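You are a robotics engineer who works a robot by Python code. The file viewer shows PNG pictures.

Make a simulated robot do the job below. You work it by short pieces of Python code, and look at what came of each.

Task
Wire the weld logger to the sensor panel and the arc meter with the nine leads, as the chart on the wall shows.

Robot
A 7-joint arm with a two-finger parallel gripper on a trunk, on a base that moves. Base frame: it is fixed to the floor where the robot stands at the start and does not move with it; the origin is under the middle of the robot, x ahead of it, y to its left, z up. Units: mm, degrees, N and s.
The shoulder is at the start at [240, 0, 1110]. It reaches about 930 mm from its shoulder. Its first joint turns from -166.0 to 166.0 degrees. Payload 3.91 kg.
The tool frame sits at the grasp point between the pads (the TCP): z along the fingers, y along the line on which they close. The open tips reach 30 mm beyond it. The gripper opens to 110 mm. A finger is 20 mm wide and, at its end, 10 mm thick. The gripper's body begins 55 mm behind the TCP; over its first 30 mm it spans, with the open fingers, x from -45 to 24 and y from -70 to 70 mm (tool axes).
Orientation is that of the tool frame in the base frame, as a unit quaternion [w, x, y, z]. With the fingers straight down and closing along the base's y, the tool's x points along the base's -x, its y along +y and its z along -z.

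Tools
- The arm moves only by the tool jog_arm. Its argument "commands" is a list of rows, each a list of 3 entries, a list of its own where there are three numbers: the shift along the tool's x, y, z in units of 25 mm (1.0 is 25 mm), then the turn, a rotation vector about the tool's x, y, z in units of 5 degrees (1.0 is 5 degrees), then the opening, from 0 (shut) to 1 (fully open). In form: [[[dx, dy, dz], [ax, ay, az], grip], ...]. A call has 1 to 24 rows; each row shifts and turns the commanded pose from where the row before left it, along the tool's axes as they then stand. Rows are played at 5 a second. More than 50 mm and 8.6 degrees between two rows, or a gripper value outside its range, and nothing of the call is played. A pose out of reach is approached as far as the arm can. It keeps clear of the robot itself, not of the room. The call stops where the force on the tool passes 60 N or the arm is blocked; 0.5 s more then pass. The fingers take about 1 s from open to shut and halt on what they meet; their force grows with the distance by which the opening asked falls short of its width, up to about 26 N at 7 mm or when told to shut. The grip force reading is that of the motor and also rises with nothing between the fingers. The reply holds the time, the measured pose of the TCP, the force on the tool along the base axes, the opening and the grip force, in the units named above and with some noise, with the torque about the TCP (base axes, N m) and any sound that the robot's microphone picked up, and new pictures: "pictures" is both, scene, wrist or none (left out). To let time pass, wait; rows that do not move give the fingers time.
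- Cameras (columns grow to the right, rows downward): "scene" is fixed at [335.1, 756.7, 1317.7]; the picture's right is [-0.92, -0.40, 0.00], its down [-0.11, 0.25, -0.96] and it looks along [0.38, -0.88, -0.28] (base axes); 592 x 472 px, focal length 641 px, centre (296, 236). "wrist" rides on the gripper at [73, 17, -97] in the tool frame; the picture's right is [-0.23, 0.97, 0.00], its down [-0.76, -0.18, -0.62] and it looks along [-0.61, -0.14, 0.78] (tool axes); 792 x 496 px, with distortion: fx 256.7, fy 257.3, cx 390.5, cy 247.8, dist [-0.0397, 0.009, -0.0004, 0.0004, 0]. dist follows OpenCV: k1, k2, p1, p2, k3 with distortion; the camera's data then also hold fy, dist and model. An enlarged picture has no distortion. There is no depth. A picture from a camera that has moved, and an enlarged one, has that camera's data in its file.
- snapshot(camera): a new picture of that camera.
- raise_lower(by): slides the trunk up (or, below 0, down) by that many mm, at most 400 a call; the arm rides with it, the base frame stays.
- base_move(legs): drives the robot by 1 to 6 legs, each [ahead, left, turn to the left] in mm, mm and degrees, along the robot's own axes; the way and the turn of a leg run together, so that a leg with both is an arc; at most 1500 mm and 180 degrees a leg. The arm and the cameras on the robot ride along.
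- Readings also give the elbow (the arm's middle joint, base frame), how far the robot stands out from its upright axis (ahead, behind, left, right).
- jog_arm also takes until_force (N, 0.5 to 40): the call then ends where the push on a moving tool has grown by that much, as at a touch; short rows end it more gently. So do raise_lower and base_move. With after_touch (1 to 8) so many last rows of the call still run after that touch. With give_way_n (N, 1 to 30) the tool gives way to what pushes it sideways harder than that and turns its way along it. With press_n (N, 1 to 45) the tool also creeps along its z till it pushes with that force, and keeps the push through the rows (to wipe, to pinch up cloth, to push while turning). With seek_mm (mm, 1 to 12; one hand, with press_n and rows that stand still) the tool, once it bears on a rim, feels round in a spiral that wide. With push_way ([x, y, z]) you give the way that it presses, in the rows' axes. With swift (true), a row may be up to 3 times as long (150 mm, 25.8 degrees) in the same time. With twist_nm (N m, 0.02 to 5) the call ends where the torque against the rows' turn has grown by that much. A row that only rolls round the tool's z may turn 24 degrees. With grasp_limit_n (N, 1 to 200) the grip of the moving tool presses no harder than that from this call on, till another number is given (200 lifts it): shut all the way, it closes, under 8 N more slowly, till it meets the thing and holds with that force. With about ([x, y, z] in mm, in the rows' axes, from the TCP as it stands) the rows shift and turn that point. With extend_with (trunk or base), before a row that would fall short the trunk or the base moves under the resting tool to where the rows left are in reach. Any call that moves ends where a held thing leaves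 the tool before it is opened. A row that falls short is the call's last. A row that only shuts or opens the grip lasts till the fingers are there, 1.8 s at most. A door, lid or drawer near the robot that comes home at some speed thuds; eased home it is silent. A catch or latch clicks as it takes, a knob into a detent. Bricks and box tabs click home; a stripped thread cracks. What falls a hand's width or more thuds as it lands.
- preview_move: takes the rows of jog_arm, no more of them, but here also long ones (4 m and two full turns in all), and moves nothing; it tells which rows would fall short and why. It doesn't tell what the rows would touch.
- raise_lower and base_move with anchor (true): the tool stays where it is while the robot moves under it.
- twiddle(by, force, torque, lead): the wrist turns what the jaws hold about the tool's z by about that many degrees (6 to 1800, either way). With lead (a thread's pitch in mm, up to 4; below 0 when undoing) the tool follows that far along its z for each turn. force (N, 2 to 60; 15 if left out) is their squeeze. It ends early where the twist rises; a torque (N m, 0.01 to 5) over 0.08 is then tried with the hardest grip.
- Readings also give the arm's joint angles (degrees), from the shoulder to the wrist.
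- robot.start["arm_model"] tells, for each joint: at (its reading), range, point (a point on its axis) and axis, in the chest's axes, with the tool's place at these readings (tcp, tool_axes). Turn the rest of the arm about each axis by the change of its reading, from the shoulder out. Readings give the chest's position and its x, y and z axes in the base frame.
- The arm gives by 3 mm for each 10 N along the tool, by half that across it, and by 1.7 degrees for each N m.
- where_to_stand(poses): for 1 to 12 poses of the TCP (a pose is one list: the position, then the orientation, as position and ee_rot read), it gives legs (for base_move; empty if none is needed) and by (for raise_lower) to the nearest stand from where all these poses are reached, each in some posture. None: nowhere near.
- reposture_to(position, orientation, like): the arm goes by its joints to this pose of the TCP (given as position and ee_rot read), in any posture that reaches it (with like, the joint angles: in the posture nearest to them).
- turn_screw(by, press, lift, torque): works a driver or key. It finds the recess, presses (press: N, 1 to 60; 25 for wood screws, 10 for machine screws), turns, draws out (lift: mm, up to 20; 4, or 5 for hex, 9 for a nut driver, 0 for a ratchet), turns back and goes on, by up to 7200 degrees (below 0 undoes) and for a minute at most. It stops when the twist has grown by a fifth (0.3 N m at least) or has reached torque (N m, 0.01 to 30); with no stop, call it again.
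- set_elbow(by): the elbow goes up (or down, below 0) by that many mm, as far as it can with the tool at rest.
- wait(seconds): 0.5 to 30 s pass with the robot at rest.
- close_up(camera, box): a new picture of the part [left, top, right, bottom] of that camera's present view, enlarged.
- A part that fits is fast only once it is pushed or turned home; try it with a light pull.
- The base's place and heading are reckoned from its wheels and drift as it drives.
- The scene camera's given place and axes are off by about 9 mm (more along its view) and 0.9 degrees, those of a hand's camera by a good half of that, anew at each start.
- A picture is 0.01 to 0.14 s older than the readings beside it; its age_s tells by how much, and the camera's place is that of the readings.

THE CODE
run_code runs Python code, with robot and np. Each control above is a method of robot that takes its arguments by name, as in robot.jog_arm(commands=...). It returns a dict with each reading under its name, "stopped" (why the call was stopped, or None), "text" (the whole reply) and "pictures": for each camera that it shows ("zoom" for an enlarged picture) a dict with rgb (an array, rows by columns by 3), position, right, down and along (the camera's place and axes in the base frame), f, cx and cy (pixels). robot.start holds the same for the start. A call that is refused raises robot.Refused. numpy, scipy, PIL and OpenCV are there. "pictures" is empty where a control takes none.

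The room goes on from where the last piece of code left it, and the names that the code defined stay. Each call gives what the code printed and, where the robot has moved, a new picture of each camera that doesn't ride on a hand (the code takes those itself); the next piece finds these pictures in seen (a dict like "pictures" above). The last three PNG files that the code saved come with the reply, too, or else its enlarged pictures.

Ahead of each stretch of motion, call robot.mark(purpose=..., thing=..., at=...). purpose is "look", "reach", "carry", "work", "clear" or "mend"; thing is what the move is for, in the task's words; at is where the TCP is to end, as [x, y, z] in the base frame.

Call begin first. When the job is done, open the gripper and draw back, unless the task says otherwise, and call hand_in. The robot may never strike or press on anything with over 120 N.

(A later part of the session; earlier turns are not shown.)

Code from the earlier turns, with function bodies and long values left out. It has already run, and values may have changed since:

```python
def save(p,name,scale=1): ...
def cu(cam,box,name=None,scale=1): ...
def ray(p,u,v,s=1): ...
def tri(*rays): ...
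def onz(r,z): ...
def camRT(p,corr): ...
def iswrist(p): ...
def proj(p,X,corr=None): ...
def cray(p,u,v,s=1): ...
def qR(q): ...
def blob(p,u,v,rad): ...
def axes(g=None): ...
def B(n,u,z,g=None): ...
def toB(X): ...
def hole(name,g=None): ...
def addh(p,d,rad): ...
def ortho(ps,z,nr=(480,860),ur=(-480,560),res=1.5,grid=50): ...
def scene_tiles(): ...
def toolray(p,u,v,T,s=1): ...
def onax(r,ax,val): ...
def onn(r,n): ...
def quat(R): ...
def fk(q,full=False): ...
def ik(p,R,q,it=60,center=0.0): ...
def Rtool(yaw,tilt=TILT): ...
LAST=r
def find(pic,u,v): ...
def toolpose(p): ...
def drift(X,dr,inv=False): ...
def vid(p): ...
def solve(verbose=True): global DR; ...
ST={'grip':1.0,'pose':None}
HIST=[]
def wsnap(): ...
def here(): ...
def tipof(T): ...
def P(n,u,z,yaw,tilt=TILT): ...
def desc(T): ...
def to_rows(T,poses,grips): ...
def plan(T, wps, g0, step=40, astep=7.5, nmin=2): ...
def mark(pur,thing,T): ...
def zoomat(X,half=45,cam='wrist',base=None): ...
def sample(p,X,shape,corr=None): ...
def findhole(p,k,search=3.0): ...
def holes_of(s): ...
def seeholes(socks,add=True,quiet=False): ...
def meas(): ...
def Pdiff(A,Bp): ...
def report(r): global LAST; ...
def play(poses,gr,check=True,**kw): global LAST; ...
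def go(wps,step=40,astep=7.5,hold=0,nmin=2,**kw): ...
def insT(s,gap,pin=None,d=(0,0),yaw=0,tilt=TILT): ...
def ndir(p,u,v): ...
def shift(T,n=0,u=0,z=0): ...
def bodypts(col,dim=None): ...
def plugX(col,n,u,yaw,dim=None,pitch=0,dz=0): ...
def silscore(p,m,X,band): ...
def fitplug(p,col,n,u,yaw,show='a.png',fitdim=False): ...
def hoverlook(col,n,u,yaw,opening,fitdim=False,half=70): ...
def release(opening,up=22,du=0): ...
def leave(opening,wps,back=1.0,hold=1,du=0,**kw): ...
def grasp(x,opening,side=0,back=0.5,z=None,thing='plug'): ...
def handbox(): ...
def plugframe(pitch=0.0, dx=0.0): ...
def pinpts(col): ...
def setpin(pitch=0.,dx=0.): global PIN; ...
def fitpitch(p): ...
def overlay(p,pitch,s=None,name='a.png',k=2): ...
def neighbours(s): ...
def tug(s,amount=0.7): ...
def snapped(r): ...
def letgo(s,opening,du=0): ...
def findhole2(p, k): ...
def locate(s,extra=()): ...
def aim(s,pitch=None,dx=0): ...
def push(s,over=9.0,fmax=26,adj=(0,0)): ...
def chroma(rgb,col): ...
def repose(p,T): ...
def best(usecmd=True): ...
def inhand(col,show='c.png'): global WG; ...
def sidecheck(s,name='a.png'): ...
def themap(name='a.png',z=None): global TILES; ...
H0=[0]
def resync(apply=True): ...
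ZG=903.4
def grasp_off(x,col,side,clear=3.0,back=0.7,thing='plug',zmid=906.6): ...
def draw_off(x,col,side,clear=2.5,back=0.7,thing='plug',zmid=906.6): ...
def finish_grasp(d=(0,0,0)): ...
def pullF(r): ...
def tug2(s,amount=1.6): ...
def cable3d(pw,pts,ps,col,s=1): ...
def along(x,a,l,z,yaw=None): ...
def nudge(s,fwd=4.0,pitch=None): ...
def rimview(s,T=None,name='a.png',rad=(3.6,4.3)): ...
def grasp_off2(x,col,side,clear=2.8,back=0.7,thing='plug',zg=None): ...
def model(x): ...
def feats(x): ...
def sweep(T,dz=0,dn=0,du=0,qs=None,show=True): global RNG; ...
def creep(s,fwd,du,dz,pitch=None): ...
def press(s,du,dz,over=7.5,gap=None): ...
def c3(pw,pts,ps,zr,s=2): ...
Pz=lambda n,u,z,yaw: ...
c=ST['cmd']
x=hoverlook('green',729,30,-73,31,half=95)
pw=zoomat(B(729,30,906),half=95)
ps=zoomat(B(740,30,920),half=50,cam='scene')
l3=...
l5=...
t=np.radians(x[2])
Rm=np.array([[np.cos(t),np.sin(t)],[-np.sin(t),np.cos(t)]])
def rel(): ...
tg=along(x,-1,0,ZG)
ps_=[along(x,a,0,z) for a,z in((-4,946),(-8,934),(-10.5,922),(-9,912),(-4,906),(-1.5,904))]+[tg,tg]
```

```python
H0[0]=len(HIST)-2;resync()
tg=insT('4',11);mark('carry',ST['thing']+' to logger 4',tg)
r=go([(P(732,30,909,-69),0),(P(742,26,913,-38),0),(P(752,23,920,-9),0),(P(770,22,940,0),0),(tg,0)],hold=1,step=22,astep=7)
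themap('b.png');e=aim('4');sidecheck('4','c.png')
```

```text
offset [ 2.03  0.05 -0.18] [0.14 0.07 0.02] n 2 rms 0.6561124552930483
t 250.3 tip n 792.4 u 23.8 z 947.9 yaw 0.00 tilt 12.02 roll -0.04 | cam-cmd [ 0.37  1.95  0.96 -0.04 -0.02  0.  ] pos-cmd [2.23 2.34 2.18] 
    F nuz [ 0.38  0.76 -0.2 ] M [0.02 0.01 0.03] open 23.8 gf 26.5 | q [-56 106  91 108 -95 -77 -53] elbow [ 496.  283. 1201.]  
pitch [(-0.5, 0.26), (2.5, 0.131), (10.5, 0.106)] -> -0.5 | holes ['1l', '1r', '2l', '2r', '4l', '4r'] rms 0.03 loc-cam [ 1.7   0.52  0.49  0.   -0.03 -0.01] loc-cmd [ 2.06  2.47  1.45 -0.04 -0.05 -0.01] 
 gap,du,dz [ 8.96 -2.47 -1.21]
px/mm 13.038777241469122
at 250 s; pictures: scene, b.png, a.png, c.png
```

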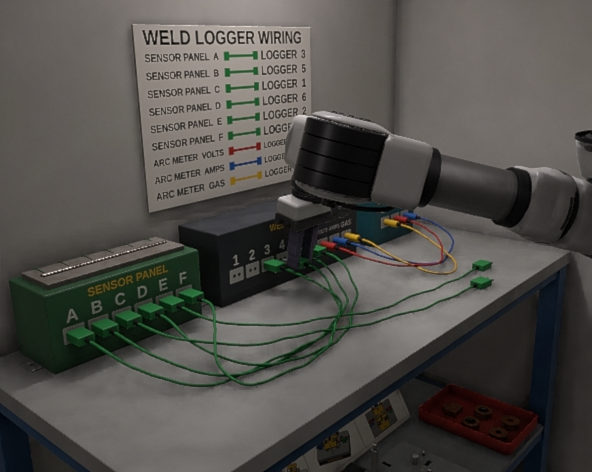

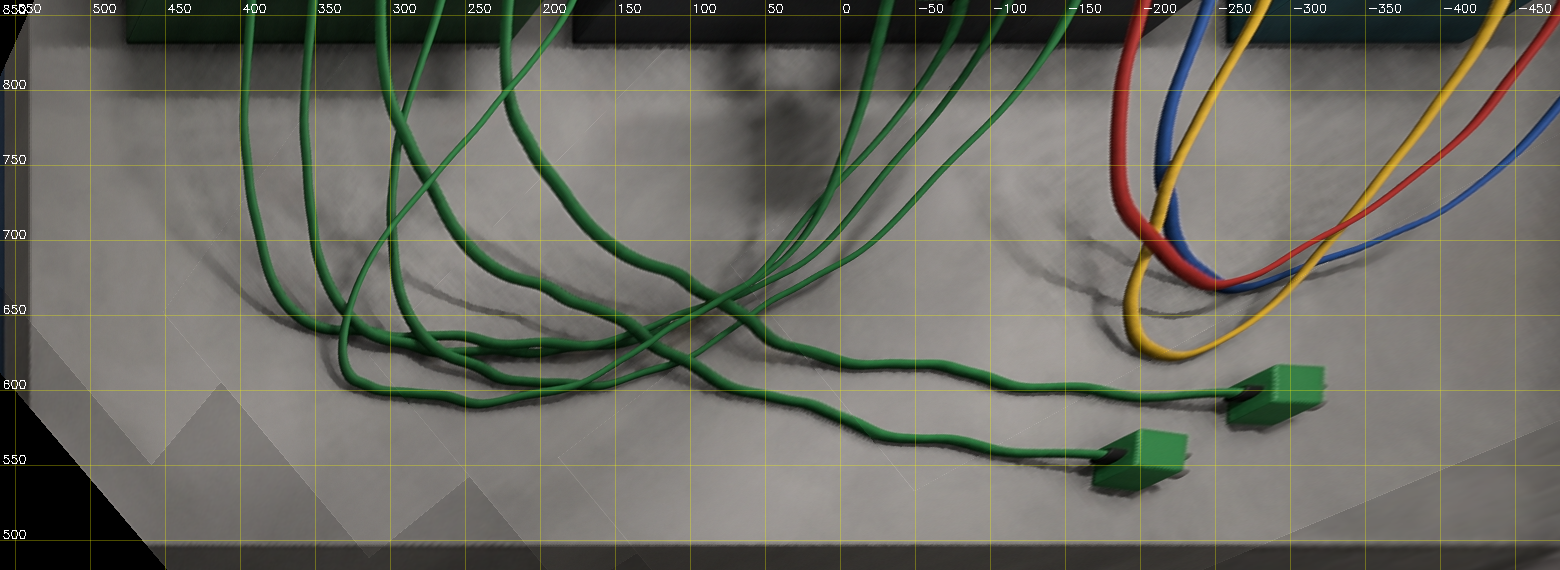

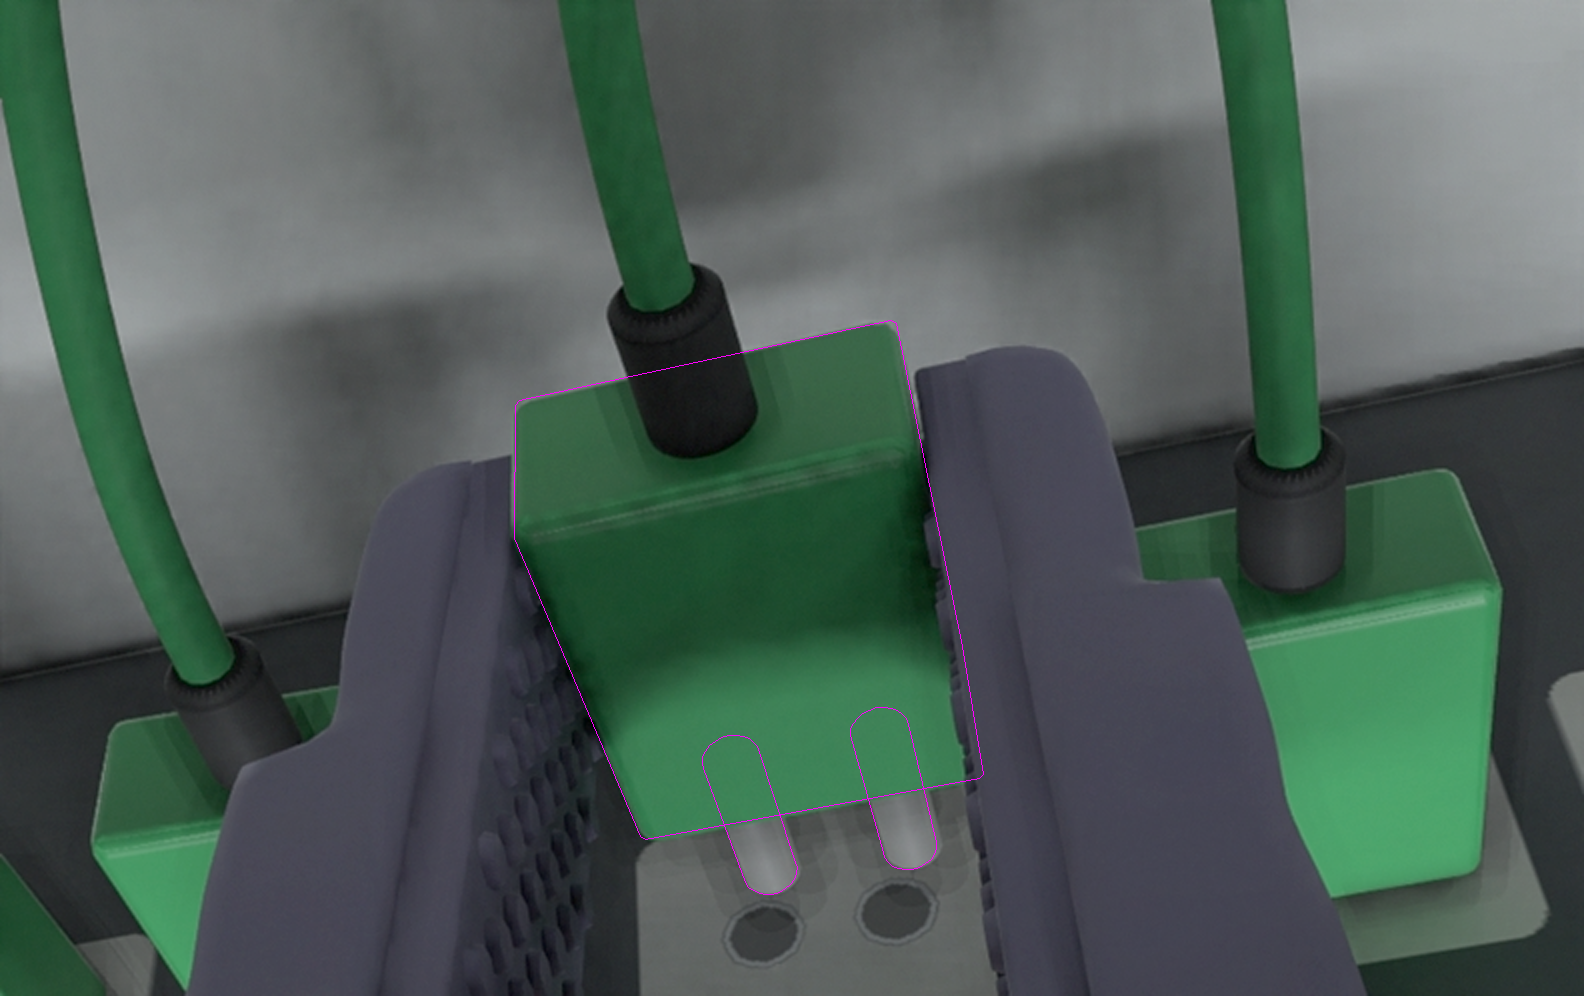

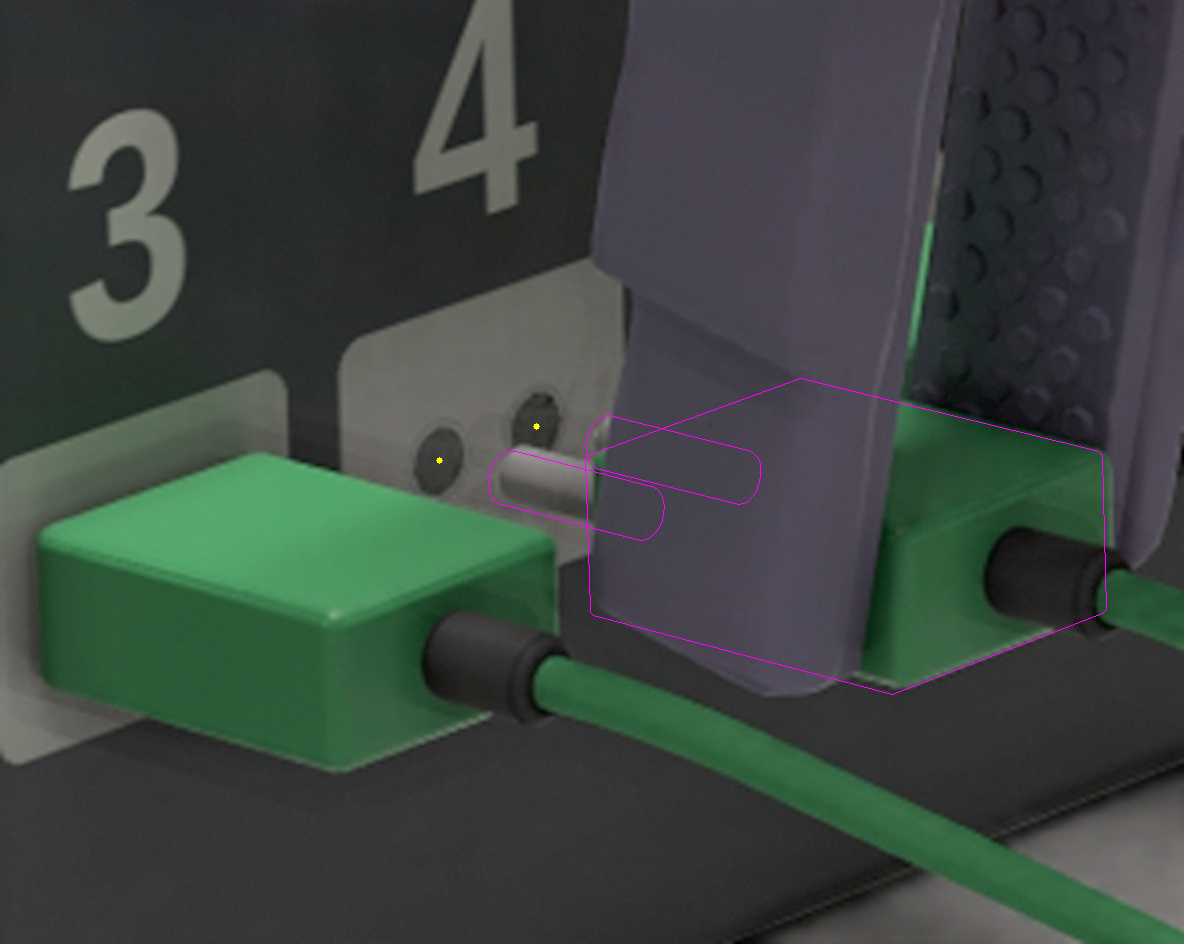

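```python
c=ST['cmd'];t=shift(c,n=6,u=-2.2,z=-1.3);mark('carry',ST['thing']+' to logger 4',t)
r=play([shift(c,n=0,u=-2.2,z=-1.3),shift(c,n=3,u=-2.2,z=-1.3),t,t],[0]*4);e=aim('4',-0.3);sidecheck('4','c.png')
```

```text
t 251.2 tip n 798.6 u 20.7 z 945.4 yaw -0.05 tilt 12.01 roll -0.08 | cam-cmd [ 0.56  1.08 -0.24 -0.08 -0.01 -0.05] pos-cmd [ 1.14  0.78 -0.52] 
    F nuz [-0.06  0.19 -1.3 ] M [-0.03 -0.03 -0.01] open 23.8 gf 26.3 | q [-55 105  91 107 -94 -77 -53] elbow [ 501.  281. 1198.]  
pitch [(-0.25, 0.413), (9.5, 0.152), (8.5, 0.141)] -> -0.3 | holes ['1l', '1r', '2l', '2r', '4l', '4r'] rms 0.02 loc-cam [ 0.62  0.13  0.35  0.04 -0.02 -0.03] loc-cmd [ 1.18  1.2   0.11 -0.04 -0.03 -0.09] 
 gap,du,dz [3.83 1.04 1.34]
px/mm 13.038777241469122
at 251 s; pictures: scene, a.png, c.png
```

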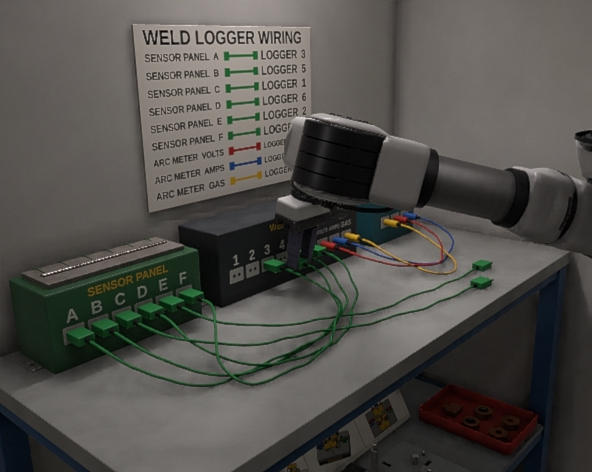

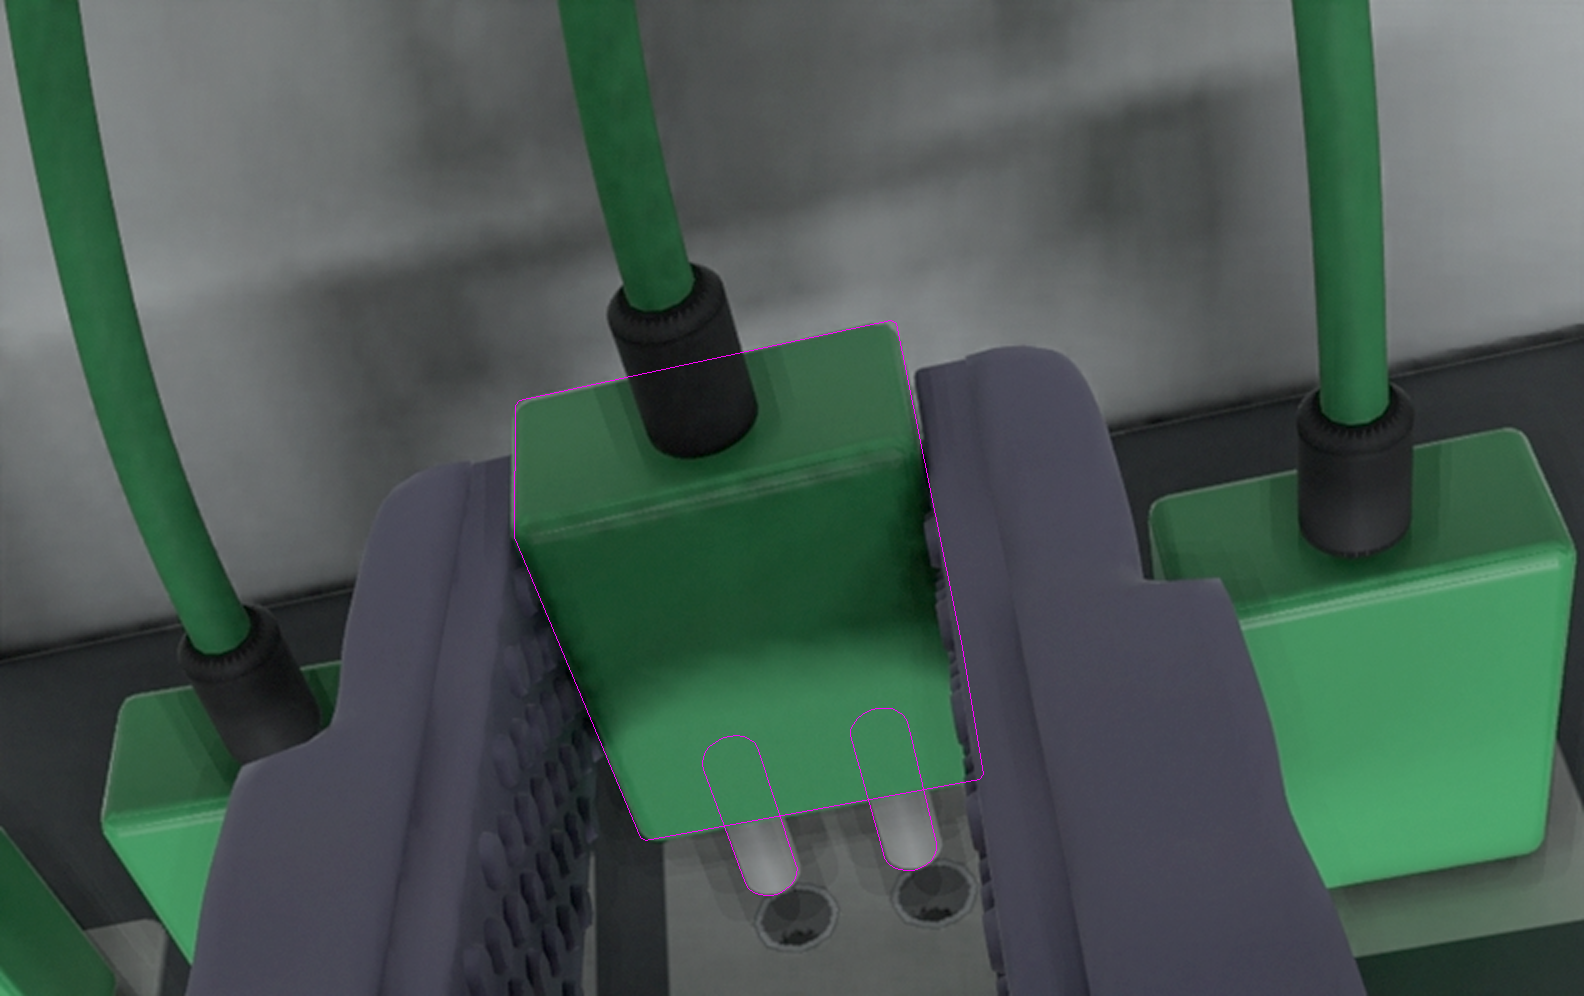

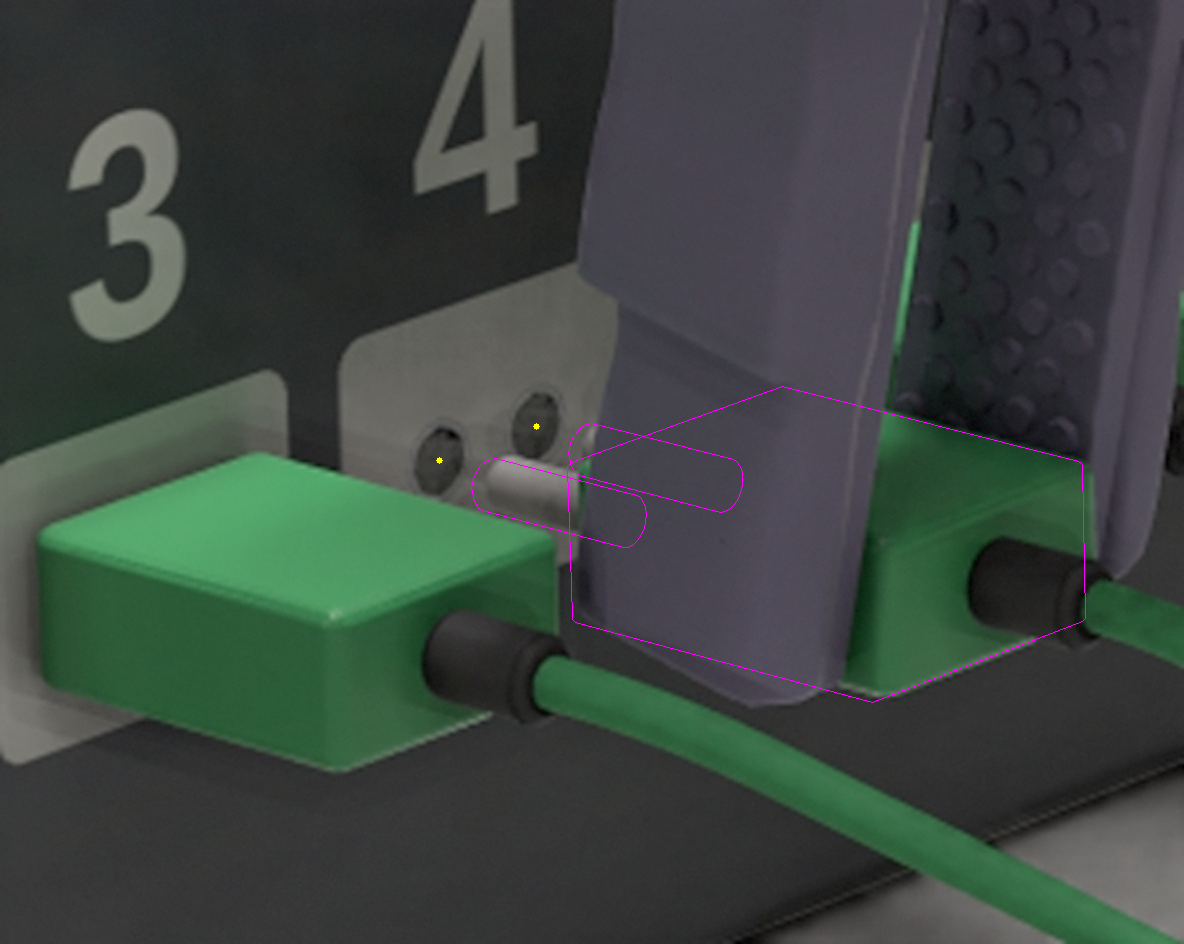

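```python
e=creep('4',2.2,0.9,0.8)
```

```text
t 251.8 tip n 801.4 u 23.0 z 946.5 yaw -0.02 tilt 12.09 roll -0.00 | cam-cmd [ 1.08  2.49  0.07 -0.   -0.09 -0.02] pos-cmd [1.13 2.38 0.69] 
    F nuz [ 0.19 -0.25 -0.8 ] M [-0.01  0.02 -0.06] open 23.8 gf 25.4 | q [-55 105  91 107 -95 -77 -52] elbow [ 501.  281. 1198.]  
pitch [(-0.25, 0.629), (5.5, 0.549), (3.0, 0.138)] -> -0.3 | holes ['1l', '1r', '2l', '2r'] rms 0.01 loc-cam [-0.25 -0.65 -0.09  0.    0.01 -0.02] loc-cmd [ 0.83  1.84 -0.02  0.   -0.08 -0.03] 
 gap,du,dz [ 1.98 -0.52  0.64]
px/mm 13.038777241469122
at 252 s; pictures: scene, a.png, c.png
```

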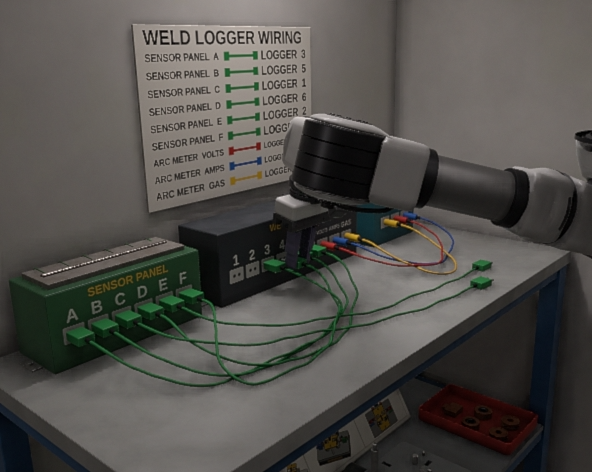

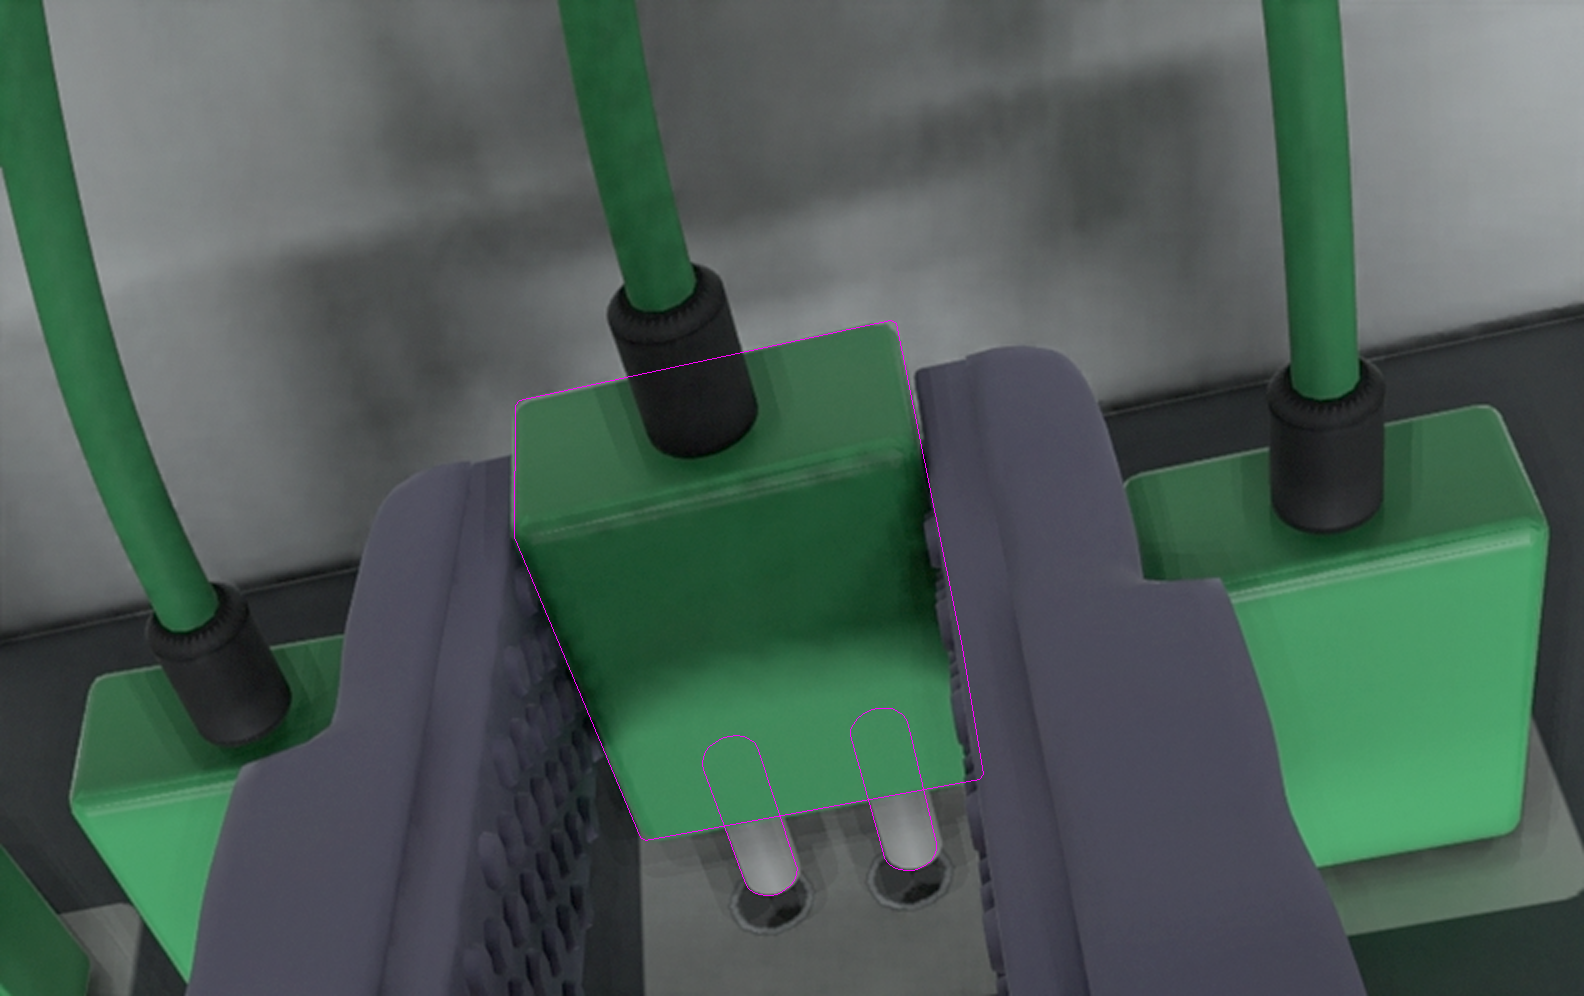

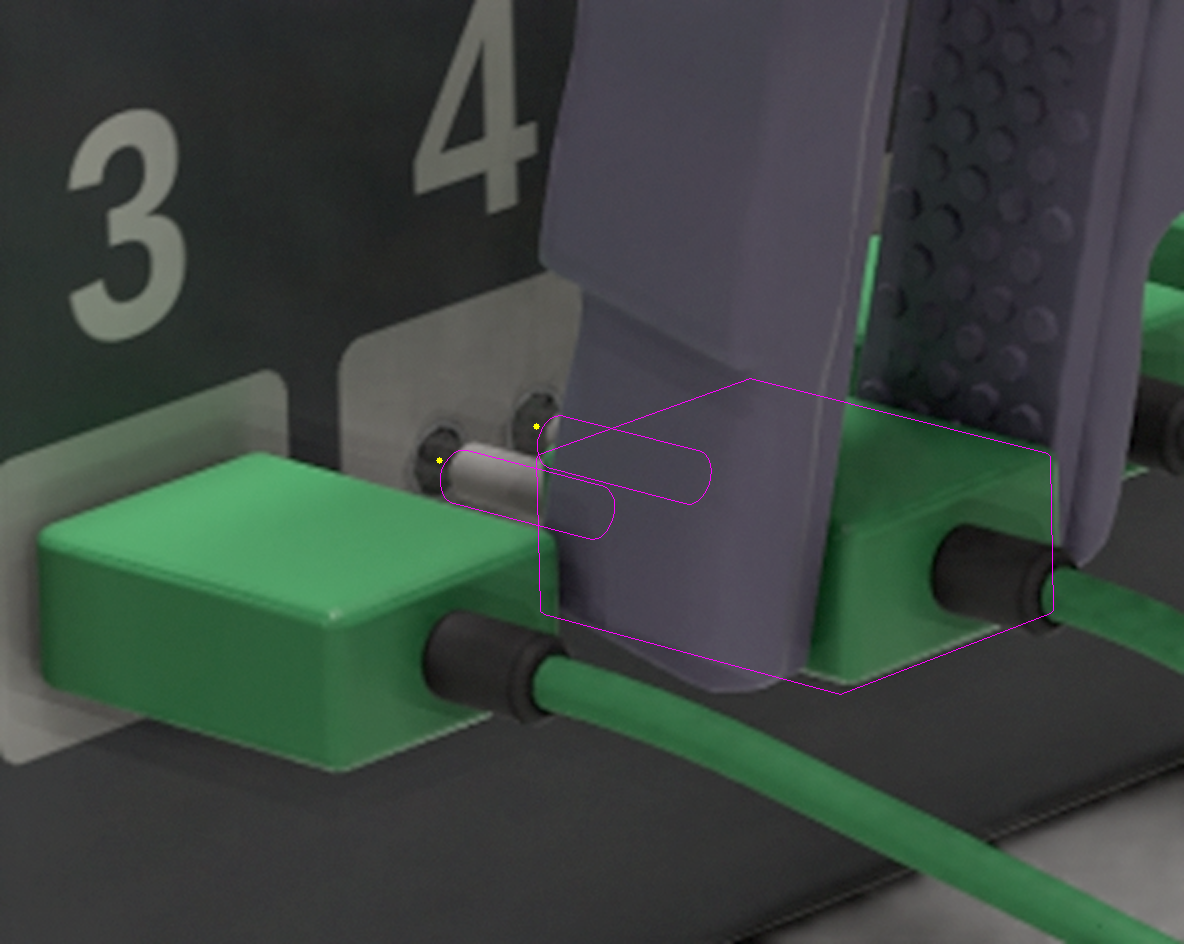

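```python
r=press('4',-0.35,0.1,gap=2.7)
if snapped(r): r=tug2('4')
save(handbox(),'a.png',1.5);themap('b.png')
x5=fitplug(zoomat(B(595,-280,906),half=22,cam='scene'),'green',595,-282,-90,show=None)
x6=fitplug(zoomat(B(552,-193,906),half=22,cam='scene'),'green',552,-193,-92,show=None)
save(cu('scene',[170,290,370,410]),'c.png',2.5)
```

```text
t 252.8 tip n 805.2 u 21.9 z 945.6 yaw -0.10 tilt 11.92 roll -0.04 | cam-cmd [-1.37  1.69 -1.01 -0.04  0.08 -0.1 ] pos-cmd [-0.67  2.46 -2.  ] 
    F nuz [ 0.02 -1.68  0.4 ] M [-0.03  0.   -0.02] open 23.8 gf 26.0 | q [-54 105  91 106 -95 -78 -52] elbow [ 503.  280. 1199.]  
t 254.2 tip n 818.7 u 22.1 z 946.5 yaw -0.14 tilt 10.90 roll 0.02 | cam-cmd [-6.8   1.88 -0.05  0.02  1.1  -0.14] pos-cmd [-6.43  2.64 -0.63] 
    F nuz [-22.17  -0.13  -1.2 ] M [-0.02  0.36 -0.02] open 23.9 gf 26.5 | q [-52 104  91 102 -95 -79 -50] elbow [ 514.  273. 1193.]  ['heard: snap']
pin depth 15.8
t 255.1 tip n 818.8 u 22.1 z 945.5 yaw -0.28 tilt 12.18 roll -0.17 | cam-cmd [ 1.81  1.88 -1.03 -0.17 -0.18 -0.28] pos-cmd [ 1.5   2.31 -0.5 ] 
    F nuz [ 1.42 -1.75 -1.  ] M [-0.1   0.02 -0.07] open 23.9 gf 25.6 | q [-53 104  92 103 -94 -77 -51] elbow [ 512.  274. 1198.]  ['mean force: [-0.53, -1.88, -0.72]']
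moved back 0.2
t 255.6 tip n 818.0 u 22.9 z 946.0 yaw -0.08 tilt 12.68 roll -0.18 | cam-cmd [ 2.58  2.7  -0.57 -0.18 -0.68 -0.07] pos-cmd [ 2.92  2.36 -0.75] 
    F nuz [ 7.49 -2.28  1.4 ] M [-0.04 -0.22 -0.03] open 23.9 gf 25.6 | q [-53 104  92 104 -94 -77 -51] elbow [ 508.  273. 1196.]  
PULL 7.5
plug green [ 594.51 -285.72  -92.06] score 0.72
plug green [ 551.26 -195.62  -96.41] score 0.73
at 256 s; pictures: scene, a.png, b.png, c.png
```

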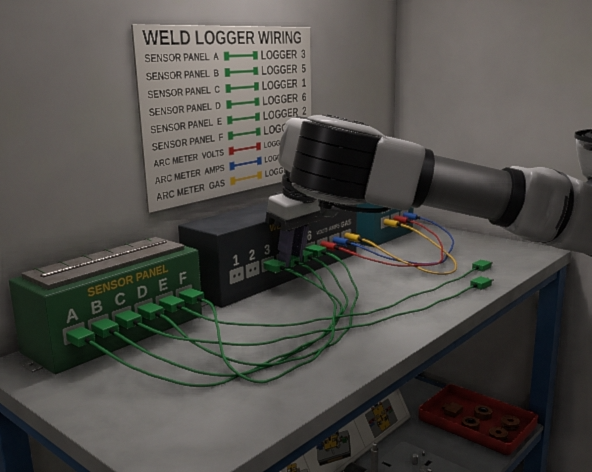

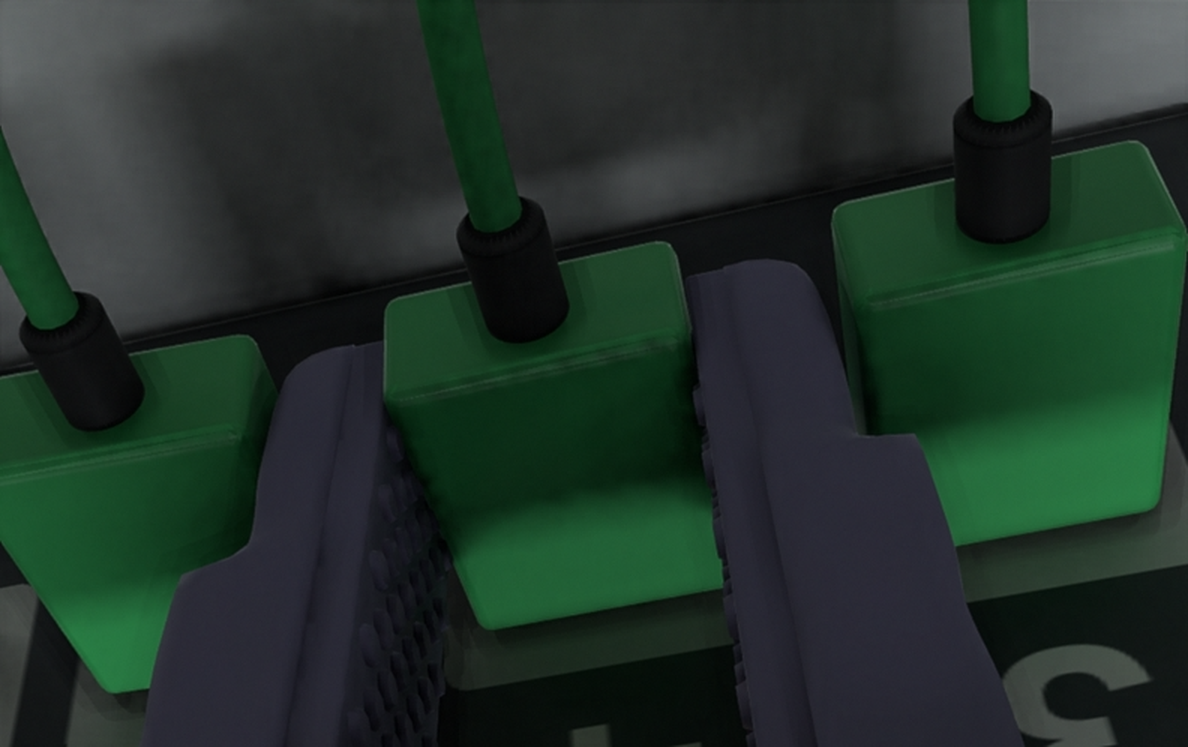

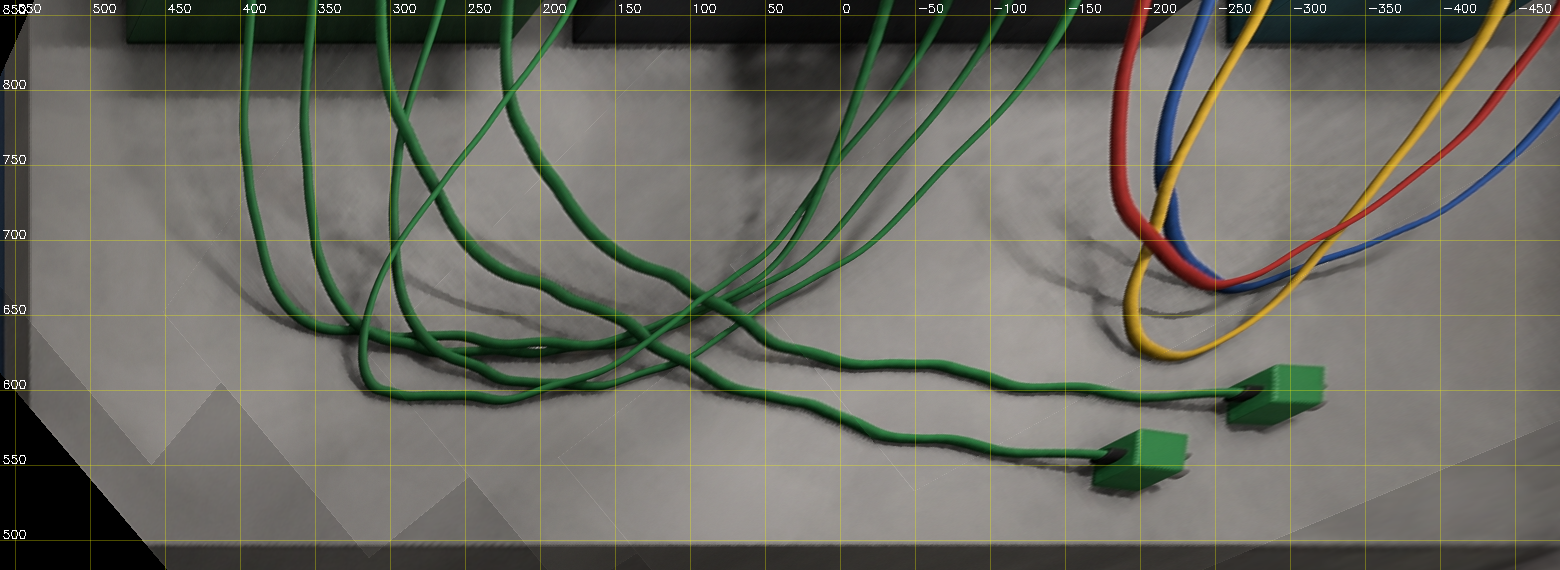

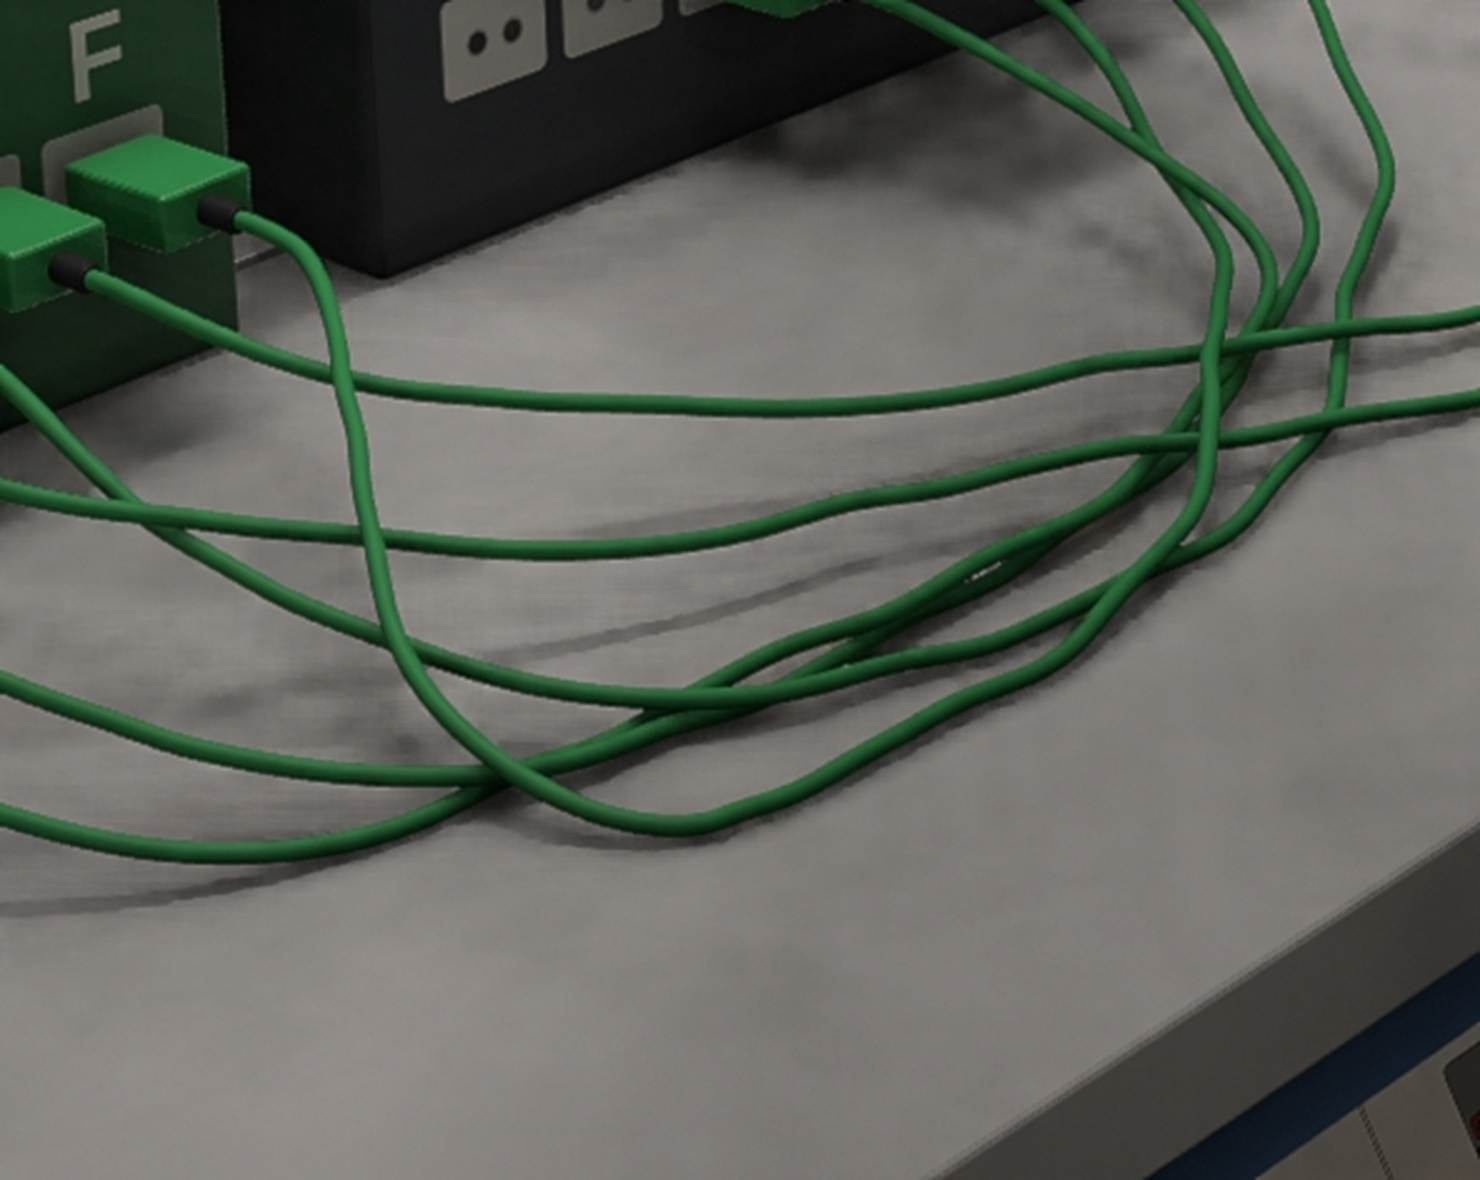

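```python
letgo('4',28,du=-0.2)
c=ST['cmd'];ST['thing']='green lead from C, right plug';n,u,yaw=x6
mark('reach',ST['thing'],P(n,u,ZG,yaw))
r=go([(shift(c,n=-6,z=29),28),(P(730,-45,992,-32),30),(P(585,-165,970,-85),33),(P(n-1,u+1,943,yaw),33)],hold=1,step=45)
x=hoverlook('green',n,u,yaw,33,half=80)
```

```text
t 256.5 tip n 817.1 u 21.9 z 945.6 yaw -0.01 tilt 11.93 roll -0.14 | cam-cmd [ 0.68  1.88 -0.97 -0.14  0.07 -0.01] pos-cmd [ 1.01  2.05 -0.  ] 
    F nuz [-0.19  0.57 -0.3 ] M [-0.    0.01 -0.02] open 28.1 gf 0.1 | q [-53 104  92 103 -94 -78 -51] elbow [ 509.  273. 1198.]  
t 260.3 tip n 549.4 u -192.0 z 942.7 yaw -96.62 tilt 12.11 roll 0.01 | cam-cmd [-0.88  2.59 -0.34 -0.11  0.   -0.21] pos-cmd [ 1.18  2.33 -1.24] 
    F nuz [0.29 0.41 0.4 ] M [ 0.03 -0.    0.01] open 33.0 gf 0.1 | q [ -40   99   81  137 -102  -78    0] elbow [ 563.  219. 1166.]  
plug green [ 549.57 -194.4   -97.43] score 0.76
at 260 s; pictures: scene, a.png
```

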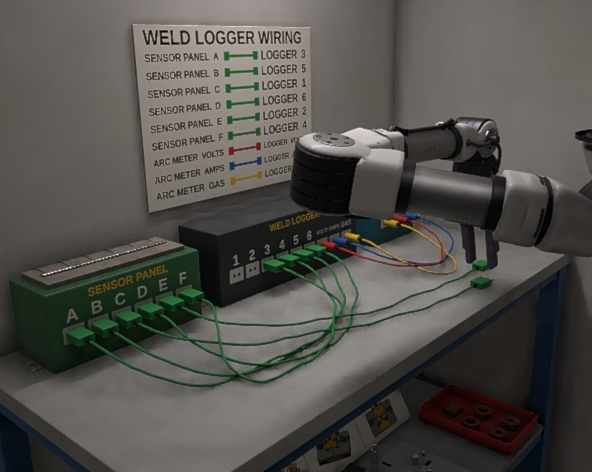

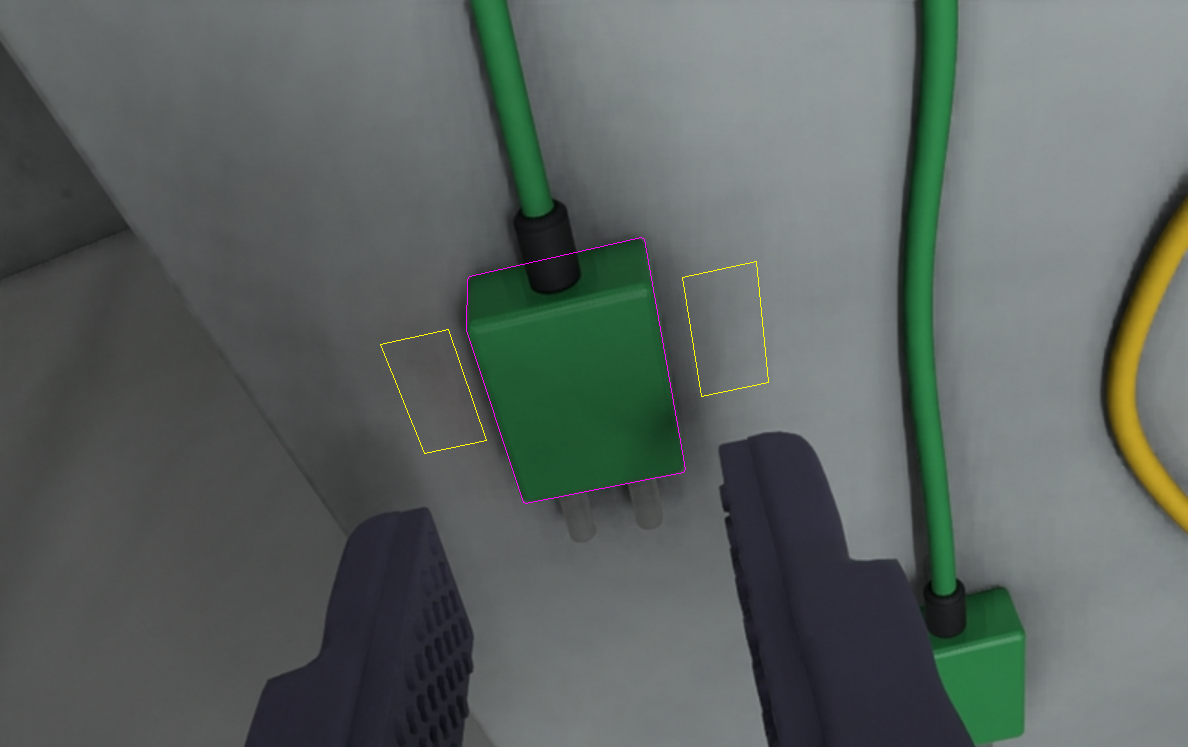

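```python
H0[0]=len(HIST)-2;resync()
r=grasp(x,33,back=1.2,thing='green lead from C, right plug');inhand('green')
if 23<LAST['opening']<25 and abs(ST['plugc'][0])<5:
    tg=insT('1',8);mark('carry',ST['thing']+' to logger 1',tg)
    r=go([(P(556,-186,934,-93),0),(P(622,-75,988,-62),0),(P(690,70,998,-28),0),(P(750,131,980,-6),0),(P(782,136,959,-1),0),(tg,0)],hold=1,step=36)
    themap('b.png');e=aim('1');sidecheck('1','c.png')
```

```text
offset [ 0.48  2.18 -0.62] [-0.07 -0.   -0.11] n 2 rms 0.3257110861857099
t 262.6 tip n 548.1 u -192.1 z 903.0 yaw -97.19 tilt 12.09 roll 0.07 | cam-cmd [-1.6   1.15 -0.38 -0.1  -0.06  0.24] pos-cmd [-0.62  0.14  0.07] 
    F nuz [-0.16 -0.16  0.5 ] M [-0.02  0.05 -0.02] open 24.1 gf 25.7 | q [-40  96  88 138 -95 -74  -1] elbow [ 572.  219. 1151.]  
in hand [ 1.85 -0.01] score 0.61 centre [-2.41 -0.01 27.6 ] pin [-32.29  -0.01  33.95]
t 266.3 tip n 795.0 u 134.8 z 947.1 yaw -0.29 tilt 12.17 roll 0.07 | cam-cmd [-1.12 -0.97 -0.02  0.07 -0.17 -0.29] pos-cmd [ 0.83 -0.32 -0.31] 
    F nuz [ 0.35 -0.41  0.1 ] M [ 0.02 -0.03  0.  ] open 24.1 gf 26.1 | q [-67 101  88 105 -93 -79 -38] elbow [ 439.  325. 1178.]  
pitch [(4.25, 0.142), (12.25, 0.122), (-0.75, 0.116)] -> -0.75 | holes ['1l', '1r'] rms 0.01 loc-cam [ 0.4   0.76  0.27  0.01 -0.01  0.02] loc-cmd [-0.72 -0.2   0.25  0.08 -0.18 -0.28] 
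 gap,du,dz [8.76 0.36 0.07]
px/mm 13.947366511273575
at 266 s; pictures: scene, b.png, a.png, c.png
```

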